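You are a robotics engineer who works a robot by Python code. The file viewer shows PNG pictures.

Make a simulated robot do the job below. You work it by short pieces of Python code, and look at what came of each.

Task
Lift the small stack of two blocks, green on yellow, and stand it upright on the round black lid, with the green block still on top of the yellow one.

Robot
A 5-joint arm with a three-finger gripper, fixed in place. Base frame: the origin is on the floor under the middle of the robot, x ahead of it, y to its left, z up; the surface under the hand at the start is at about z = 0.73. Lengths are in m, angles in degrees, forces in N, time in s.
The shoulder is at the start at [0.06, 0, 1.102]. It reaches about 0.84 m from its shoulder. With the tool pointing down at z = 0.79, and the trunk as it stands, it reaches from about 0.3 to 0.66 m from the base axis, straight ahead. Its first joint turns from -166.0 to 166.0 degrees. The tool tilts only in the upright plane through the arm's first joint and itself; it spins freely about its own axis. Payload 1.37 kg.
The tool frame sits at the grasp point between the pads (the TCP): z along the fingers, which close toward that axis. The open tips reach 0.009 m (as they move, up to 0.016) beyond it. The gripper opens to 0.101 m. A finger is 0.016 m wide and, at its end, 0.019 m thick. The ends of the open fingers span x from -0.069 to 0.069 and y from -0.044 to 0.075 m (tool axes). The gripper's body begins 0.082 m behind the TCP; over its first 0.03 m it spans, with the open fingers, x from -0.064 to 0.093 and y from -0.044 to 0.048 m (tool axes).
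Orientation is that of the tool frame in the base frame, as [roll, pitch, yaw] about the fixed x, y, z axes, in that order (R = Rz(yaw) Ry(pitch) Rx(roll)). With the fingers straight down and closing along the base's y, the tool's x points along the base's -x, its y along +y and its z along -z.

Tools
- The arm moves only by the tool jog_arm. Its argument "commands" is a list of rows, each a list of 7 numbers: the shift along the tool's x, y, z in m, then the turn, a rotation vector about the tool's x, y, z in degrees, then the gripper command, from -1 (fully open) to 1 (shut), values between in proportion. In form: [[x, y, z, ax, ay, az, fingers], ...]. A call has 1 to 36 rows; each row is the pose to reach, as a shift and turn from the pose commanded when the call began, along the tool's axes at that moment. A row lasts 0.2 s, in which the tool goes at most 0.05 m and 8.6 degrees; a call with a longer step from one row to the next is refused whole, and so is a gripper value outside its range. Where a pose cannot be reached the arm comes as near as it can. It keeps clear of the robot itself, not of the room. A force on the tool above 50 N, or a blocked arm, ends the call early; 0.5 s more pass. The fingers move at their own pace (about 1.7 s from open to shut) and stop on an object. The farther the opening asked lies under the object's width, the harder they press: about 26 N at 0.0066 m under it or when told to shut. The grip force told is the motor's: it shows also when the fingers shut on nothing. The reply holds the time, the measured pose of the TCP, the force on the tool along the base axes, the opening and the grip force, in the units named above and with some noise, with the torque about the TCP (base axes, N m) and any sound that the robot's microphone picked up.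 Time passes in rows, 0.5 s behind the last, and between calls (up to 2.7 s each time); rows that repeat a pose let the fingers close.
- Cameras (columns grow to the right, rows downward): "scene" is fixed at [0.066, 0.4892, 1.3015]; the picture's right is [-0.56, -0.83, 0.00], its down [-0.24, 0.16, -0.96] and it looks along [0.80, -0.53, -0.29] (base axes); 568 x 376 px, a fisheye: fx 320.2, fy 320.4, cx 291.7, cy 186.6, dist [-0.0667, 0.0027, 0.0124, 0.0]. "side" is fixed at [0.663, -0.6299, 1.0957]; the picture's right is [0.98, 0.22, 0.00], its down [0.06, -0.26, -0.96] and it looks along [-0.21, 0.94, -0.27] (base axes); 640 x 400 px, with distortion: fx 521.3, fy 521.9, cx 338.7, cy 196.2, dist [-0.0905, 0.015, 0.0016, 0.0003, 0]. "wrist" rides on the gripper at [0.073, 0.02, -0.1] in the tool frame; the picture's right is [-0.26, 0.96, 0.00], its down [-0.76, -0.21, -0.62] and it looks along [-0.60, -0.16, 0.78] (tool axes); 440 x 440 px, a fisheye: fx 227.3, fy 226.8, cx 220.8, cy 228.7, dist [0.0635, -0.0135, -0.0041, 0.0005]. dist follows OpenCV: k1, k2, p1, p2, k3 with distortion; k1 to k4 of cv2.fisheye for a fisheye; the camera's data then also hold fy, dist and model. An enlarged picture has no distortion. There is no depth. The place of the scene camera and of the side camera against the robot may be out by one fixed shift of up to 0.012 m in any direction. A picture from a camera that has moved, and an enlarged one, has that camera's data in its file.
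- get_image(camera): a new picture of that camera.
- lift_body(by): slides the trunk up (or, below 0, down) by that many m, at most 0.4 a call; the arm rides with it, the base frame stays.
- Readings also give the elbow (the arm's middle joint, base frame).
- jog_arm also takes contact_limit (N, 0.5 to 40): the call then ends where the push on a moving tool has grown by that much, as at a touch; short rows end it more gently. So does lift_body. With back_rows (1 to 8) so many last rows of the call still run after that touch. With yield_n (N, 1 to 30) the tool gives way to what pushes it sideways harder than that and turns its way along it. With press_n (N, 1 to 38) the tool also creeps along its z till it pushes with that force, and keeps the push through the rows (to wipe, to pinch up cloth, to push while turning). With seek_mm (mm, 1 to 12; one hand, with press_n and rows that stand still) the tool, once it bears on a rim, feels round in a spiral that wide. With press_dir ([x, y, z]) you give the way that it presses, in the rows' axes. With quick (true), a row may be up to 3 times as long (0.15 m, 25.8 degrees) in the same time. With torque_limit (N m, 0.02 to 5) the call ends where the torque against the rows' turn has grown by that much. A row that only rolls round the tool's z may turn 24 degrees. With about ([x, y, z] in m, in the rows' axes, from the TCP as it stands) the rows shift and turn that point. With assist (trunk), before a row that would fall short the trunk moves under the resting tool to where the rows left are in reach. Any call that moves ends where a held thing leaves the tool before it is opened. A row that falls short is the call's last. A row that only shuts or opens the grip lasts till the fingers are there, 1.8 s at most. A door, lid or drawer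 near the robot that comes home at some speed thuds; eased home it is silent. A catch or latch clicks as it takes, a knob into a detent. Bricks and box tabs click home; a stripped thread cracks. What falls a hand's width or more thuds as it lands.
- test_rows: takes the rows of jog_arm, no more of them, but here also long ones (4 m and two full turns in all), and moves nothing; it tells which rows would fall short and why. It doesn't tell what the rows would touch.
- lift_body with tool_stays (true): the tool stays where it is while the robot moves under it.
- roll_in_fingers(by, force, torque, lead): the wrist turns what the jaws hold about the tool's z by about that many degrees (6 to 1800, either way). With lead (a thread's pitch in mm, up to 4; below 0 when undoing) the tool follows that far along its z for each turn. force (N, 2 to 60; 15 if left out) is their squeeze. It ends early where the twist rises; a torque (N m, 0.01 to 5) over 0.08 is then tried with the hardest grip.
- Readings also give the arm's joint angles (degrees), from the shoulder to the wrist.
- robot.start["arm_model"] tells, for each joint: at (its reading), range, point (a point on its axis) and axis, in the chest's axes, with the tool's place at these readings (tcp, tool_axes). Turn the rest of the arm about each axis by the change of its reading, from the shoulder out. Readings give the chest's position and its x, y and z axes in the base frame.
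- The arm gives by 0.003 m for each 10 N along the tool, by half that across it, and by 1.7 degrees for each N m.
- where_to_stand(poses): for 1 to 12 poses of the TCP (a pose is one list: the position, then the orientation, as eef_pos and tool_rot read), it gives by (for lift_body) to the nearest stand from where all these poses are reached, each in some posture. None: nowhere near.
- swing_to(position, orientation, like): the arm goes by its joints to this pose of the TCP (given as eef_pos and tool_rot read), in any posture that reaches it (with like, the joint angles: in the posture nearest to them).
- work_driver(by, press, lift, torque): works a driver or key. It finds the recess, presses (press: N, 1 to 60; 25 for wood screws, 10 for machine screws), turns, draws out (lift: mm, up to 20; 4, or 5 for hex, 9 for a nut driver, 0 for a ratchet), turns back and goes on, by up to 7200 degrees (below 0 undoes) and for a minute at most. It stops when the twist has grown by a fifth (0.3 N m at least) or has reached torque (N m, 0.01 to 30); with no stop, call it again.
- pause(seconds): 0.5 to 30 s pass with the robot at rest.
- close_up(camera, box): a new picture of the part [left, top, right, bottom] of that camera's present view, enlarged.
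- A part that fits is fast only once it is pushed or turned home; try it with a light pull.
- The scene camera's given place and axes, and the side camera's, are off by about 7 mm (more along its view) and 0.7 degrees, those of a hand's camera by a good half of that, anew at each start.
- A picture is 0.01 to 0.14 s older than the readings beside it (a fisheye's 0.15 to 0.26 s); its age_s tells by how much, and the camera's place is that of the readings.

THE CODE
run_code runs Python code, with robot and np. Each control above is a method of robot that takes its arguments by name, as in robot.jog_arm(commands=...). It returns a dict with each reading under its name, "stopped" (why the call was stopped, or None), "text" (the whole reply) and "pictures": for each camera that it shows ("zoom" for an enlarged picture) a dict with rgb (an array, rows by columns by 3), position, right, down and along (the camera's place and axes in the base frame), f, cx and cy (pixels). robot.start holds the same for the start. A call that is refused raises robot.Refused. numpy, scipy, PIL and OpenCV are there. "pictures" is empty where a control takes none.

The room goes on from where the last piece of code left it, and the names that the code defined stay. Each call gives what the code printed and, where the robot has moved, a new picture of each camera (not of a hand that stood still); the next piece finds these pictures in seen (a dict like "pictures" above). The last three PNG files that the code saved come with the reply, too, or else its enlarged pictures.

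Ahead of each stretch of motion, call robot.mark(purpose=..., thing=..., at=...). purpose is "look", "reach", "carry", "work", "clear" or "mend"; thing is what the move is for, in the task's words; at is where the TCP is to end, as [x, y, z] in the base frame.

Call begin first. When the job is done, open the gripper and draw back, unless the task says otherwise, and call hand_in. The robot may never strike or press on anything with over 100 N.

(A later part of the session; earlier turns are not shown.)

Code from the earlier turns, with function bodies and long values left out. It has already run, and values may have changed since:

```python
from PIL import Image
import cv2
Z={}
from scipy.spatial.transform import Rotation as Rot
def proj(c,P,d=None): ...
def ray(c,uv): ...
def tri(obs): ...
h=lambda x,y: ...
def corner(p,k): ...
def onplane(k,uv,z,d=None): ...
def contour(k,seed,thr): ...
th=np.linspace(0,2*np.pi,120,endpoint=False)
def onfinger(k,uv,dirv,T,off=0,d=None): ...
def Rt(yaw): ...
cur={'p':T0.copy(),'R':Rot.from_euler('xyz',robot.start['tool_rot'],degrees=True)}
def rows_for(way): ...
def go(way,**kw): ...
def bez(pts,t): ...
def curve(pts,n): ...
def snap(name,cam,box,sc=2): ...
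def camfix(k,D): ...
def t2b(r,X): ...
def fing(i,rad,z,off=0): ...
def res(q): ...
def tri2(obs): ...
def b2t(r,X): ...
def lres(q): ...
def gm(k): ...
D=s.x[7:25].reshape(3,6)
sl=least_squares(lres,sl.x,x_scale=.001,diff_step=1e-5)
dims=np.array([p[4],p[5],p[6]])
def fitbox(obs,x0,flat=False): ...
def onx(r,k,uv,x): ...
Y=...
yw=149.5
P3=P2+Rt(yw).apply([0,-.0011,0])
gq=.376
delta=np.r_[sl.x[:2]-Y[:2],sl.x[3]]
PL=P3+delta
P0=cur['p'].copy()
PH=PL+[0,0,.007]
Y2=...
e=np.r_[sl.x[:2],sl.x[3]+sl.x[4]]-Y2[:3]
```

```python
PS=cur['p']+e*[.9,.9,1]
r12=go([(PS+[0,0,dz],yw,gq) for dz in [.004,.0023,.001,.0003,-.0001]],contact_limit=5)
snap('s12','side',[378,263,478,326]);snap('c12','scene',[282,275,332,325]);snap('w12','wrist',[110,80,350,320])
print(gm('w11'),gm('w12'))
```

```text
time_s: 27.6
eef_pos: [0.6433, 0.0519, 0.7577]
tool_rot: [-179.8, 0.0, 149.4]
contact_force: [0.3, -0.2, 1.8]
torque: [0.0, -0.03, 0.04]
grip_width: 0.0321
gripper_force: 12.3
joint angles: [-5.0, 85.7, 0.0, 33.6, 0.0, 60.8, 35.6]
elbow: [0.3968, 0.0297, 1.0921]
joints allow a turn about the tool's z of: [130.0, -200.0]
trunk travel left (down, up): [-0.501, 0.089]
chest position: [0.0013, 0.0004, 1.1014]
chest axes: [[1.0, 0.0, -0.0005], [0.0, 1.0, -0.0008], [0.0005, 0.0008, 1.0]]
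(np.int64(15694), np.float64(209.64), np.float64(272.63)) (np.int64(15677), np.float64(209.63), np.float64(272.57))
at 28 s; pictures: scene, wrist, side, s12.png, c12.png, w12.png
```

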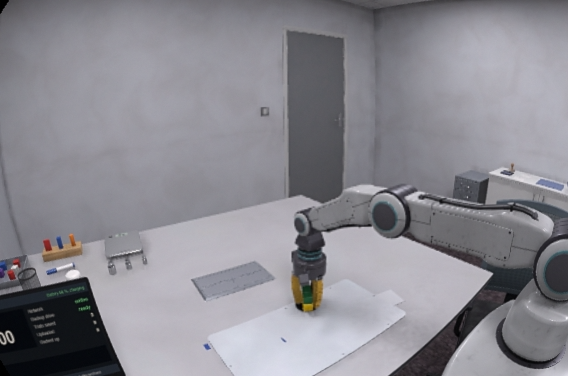

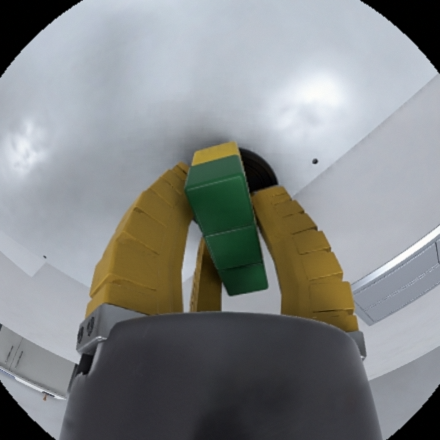

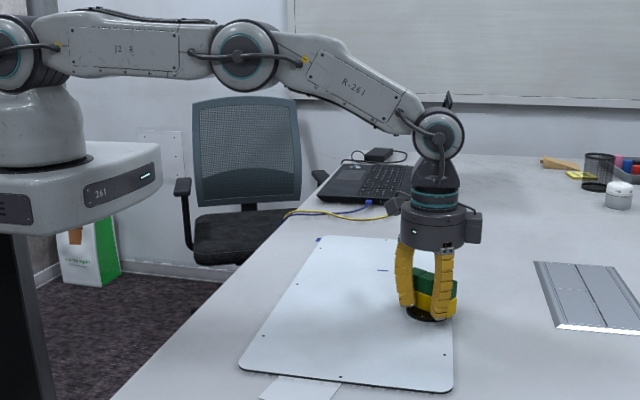

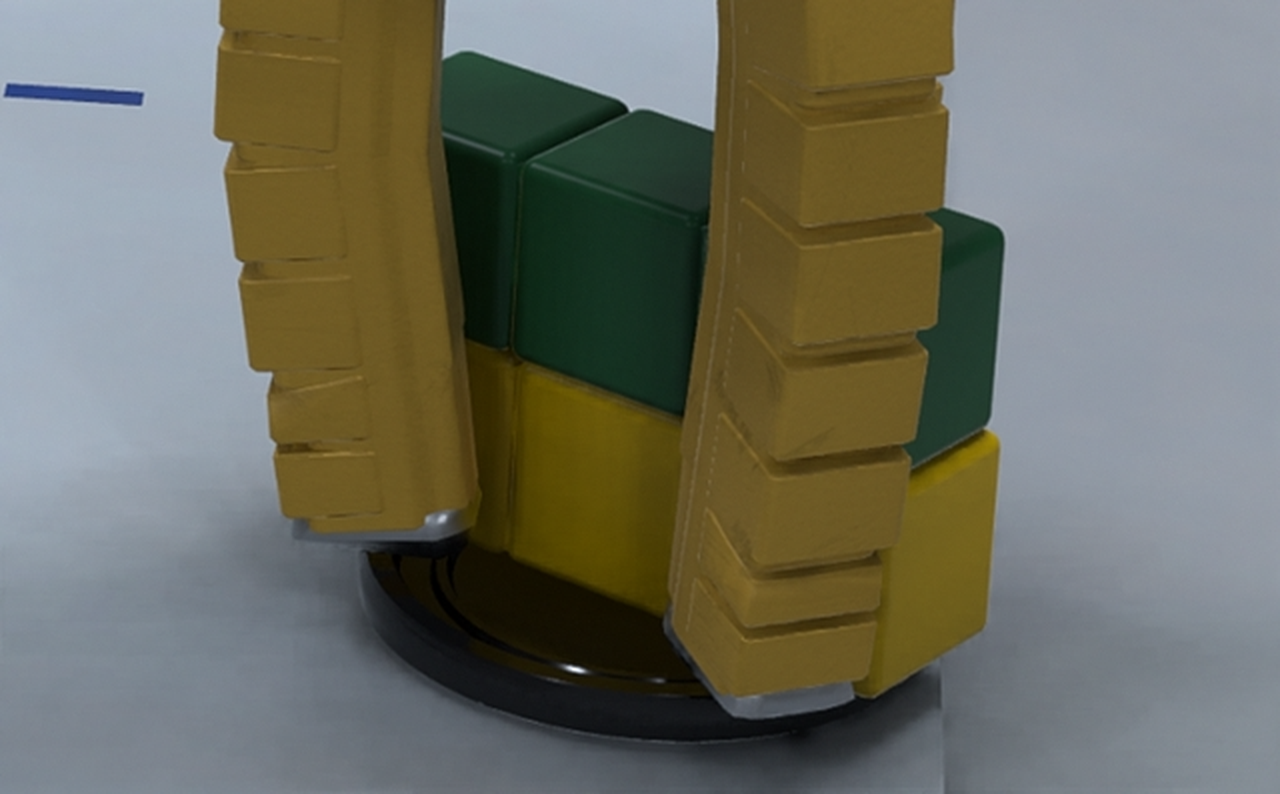

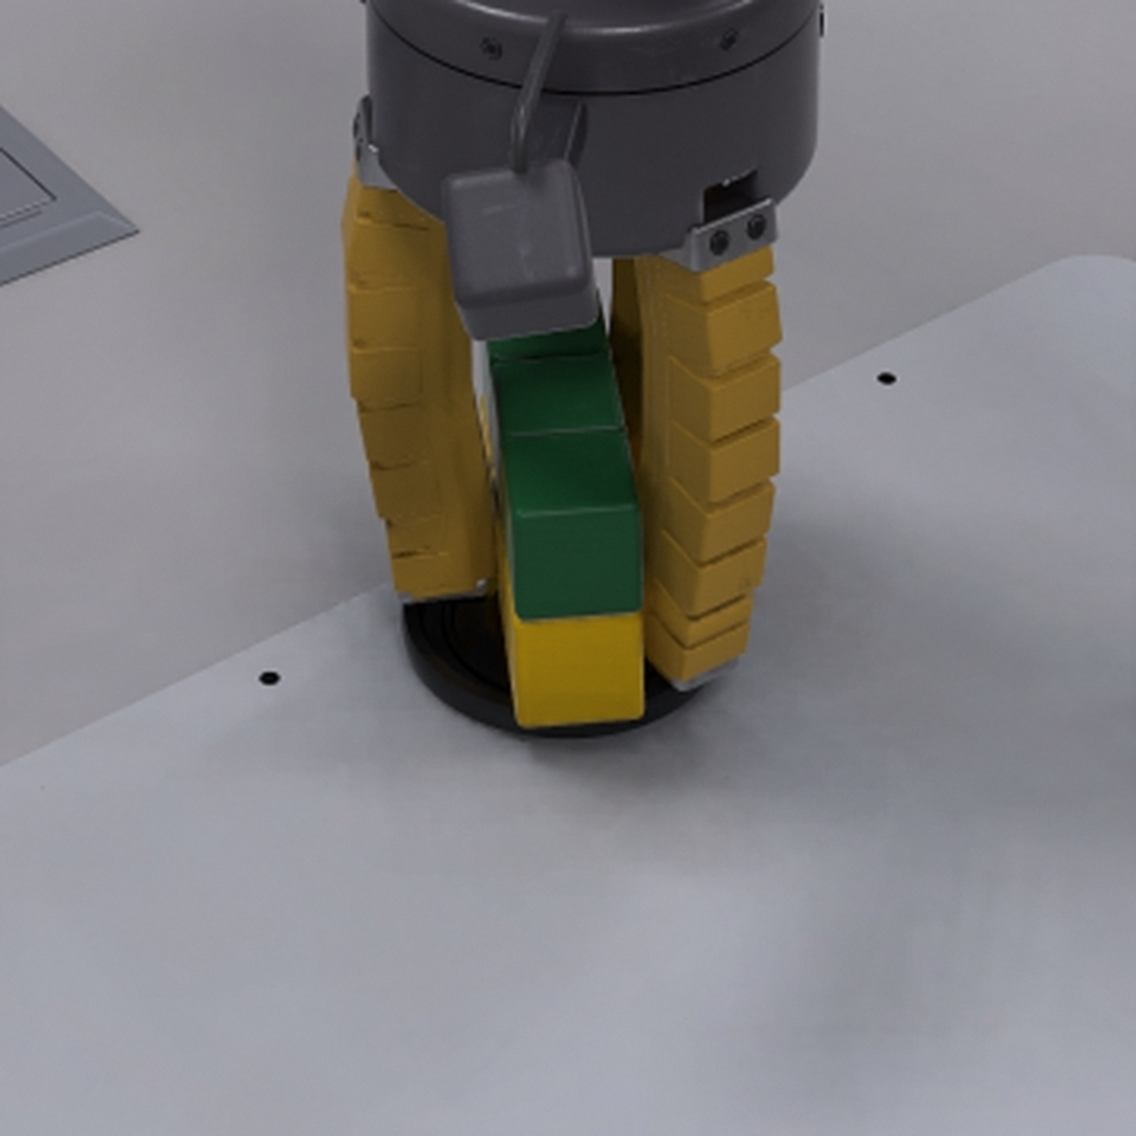

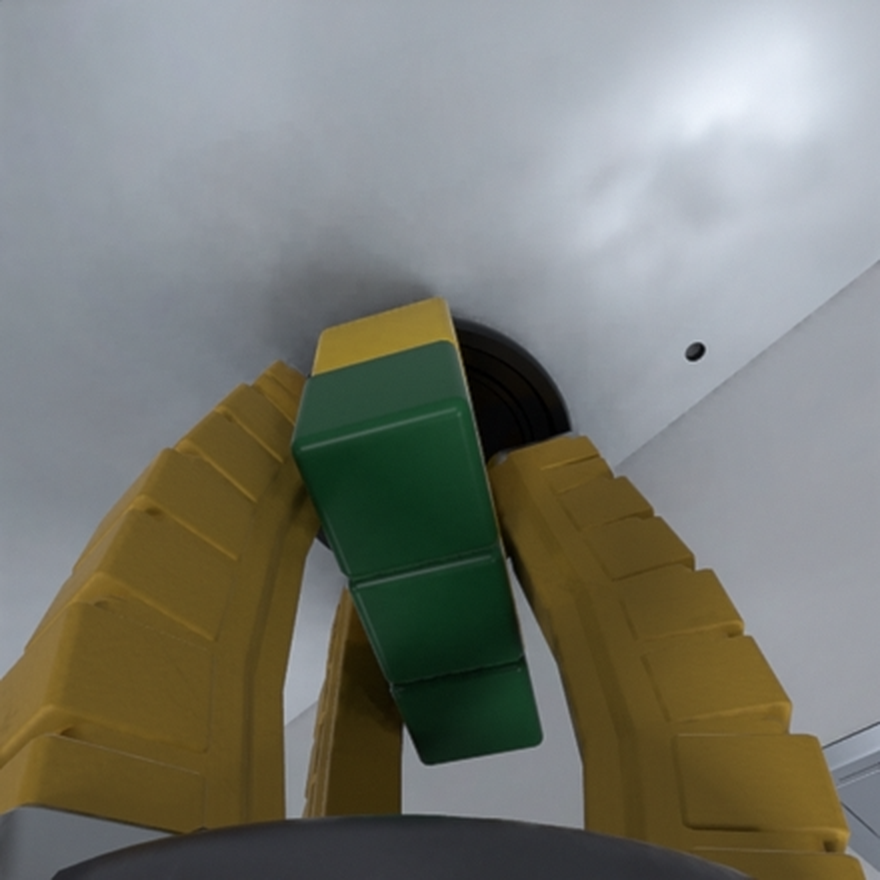

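```python
P0=cur['p'].copy();PE=P0+[-.02,0,.13]
robot.mark(purpose='clear',thing='stack of two blocks',at=PE.round(4).tolist())
way=[(P0,yw,.29),(P0,yw,.18),(P0,yw,0.0),(P0+[0,0,.001],yw,-.25)]
cv=curve([P0+[0,0,.001],P0+[0,0,.08],P0+[0,0,.11],PE],10)
way+=[(P,yw,max(-1,-.45-.15*i)) for i,(P,e_) in enumerate(cv)]
r13=go(way)
snap('s13','side',[378,263,478,326]);snap('c13','scene',[282,275,332,325]);snap('w13','wrist',[150,60,310,220])
```

```text
time_s: 31.6
eef_pos: [0.6233, 0.052, 0.8872]
tool_rot: [-180.0, -0.1, 149.5]
contact_force: [0.2, 0.3, 0.5]
torque: [0.05, 0.0, -0.03]
grip_width: 0.0991
gripper_force: 0.1
joint angles: [-5.2, 63.7, 0.0, 55.2, 0.0, 61.2, 35.9]
elbow: [0.3768, 0.0259, 1.2226]
joints allow a turn about the tool's z of: [130.0, -200.0]
trunk travel left (down, up): [-0.501, 0.089]
chest position: [0.0012, 0.0004, 1.1014]
chest axes: [[1.0, 0.0, -0.0005], [0.0, 1.0, -0.0008], [0.0005, 0.0008, 1.0]]
at 32 s; pictures: scene, wrist, side, s13.png, c13.png, w13.png
```

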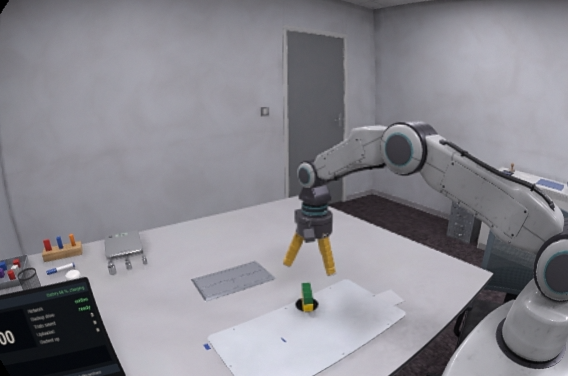

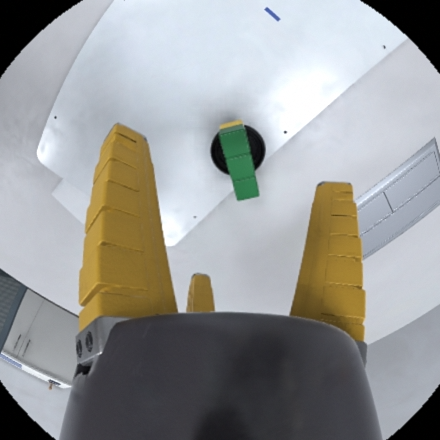

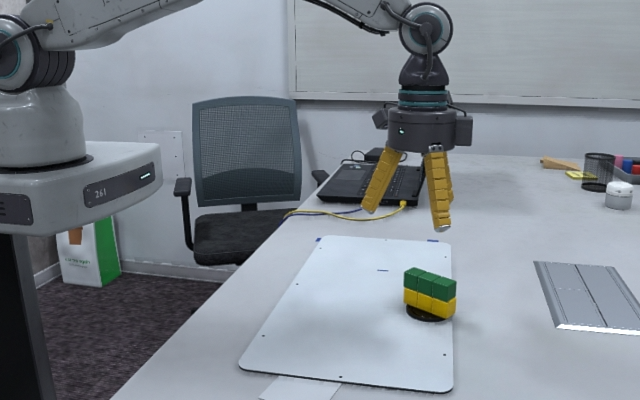

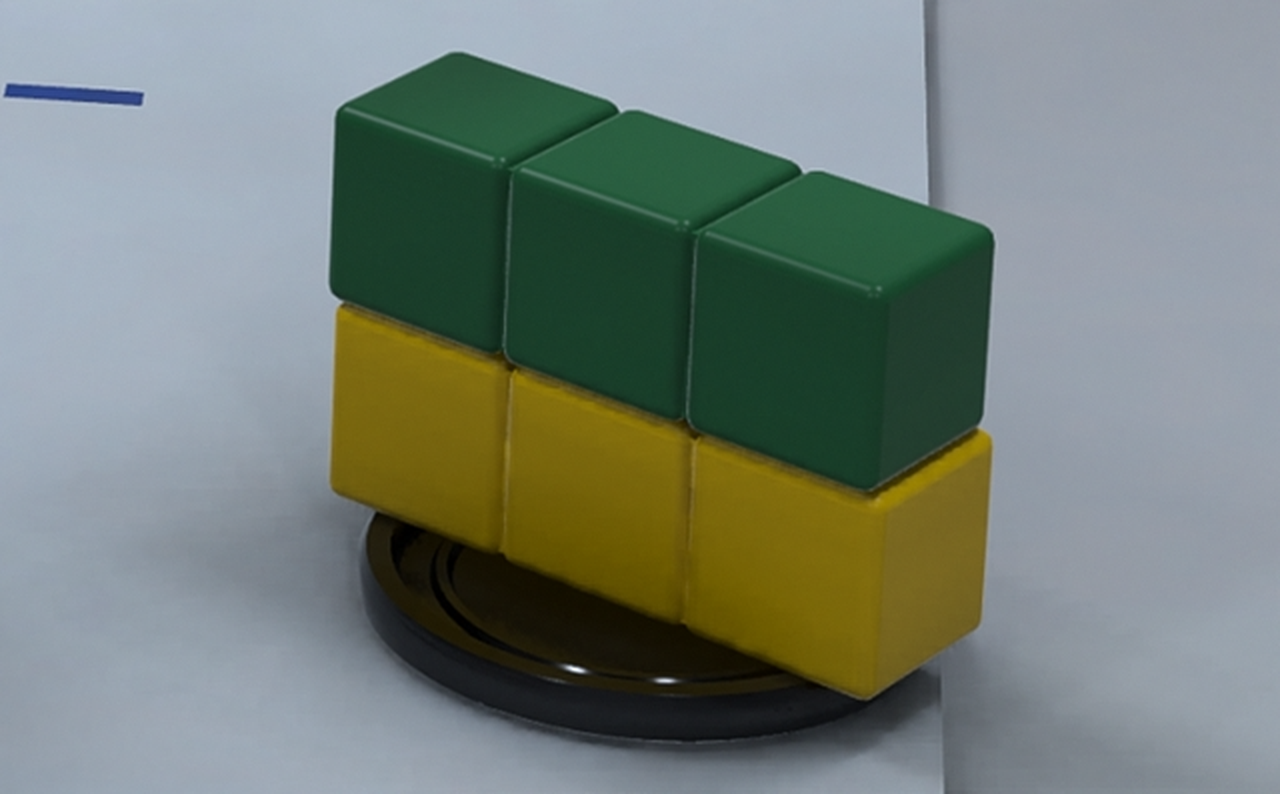

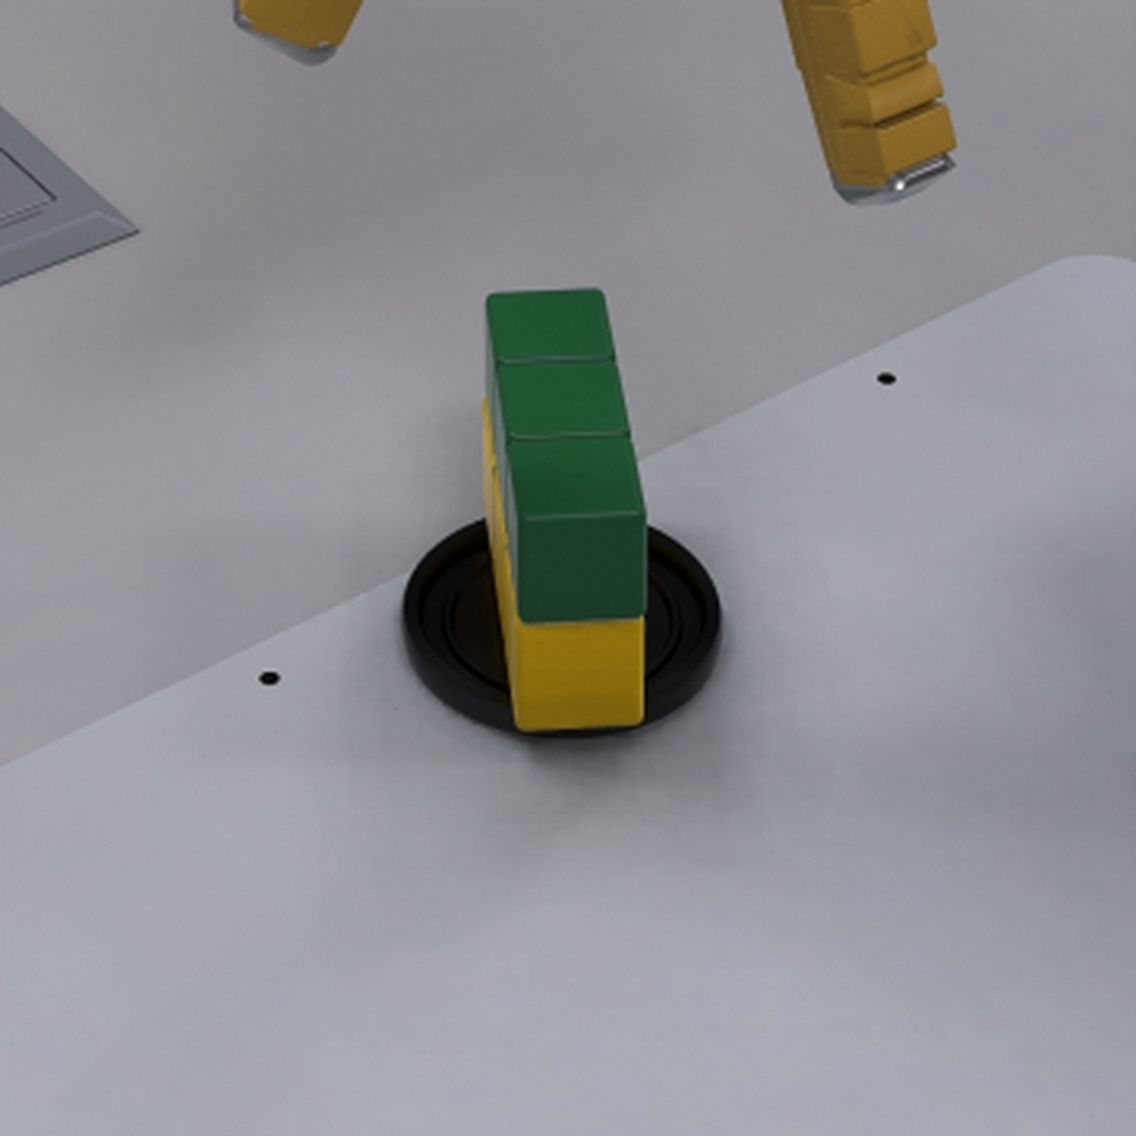

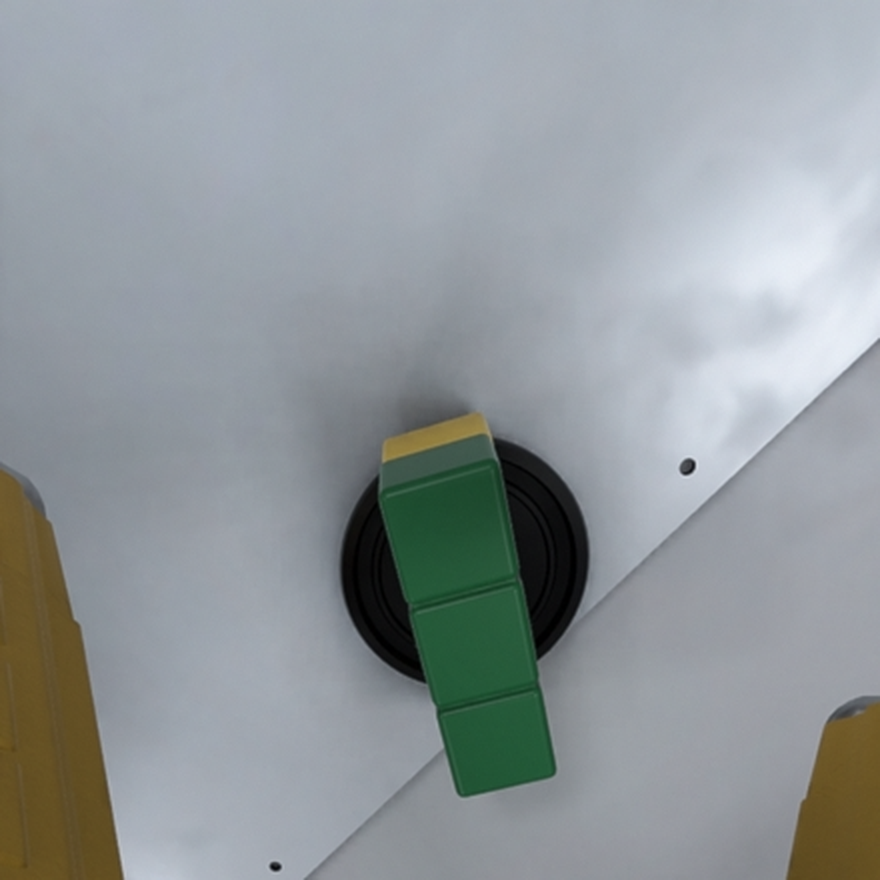

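Request:
hand_in()

```text
Handed in.
```

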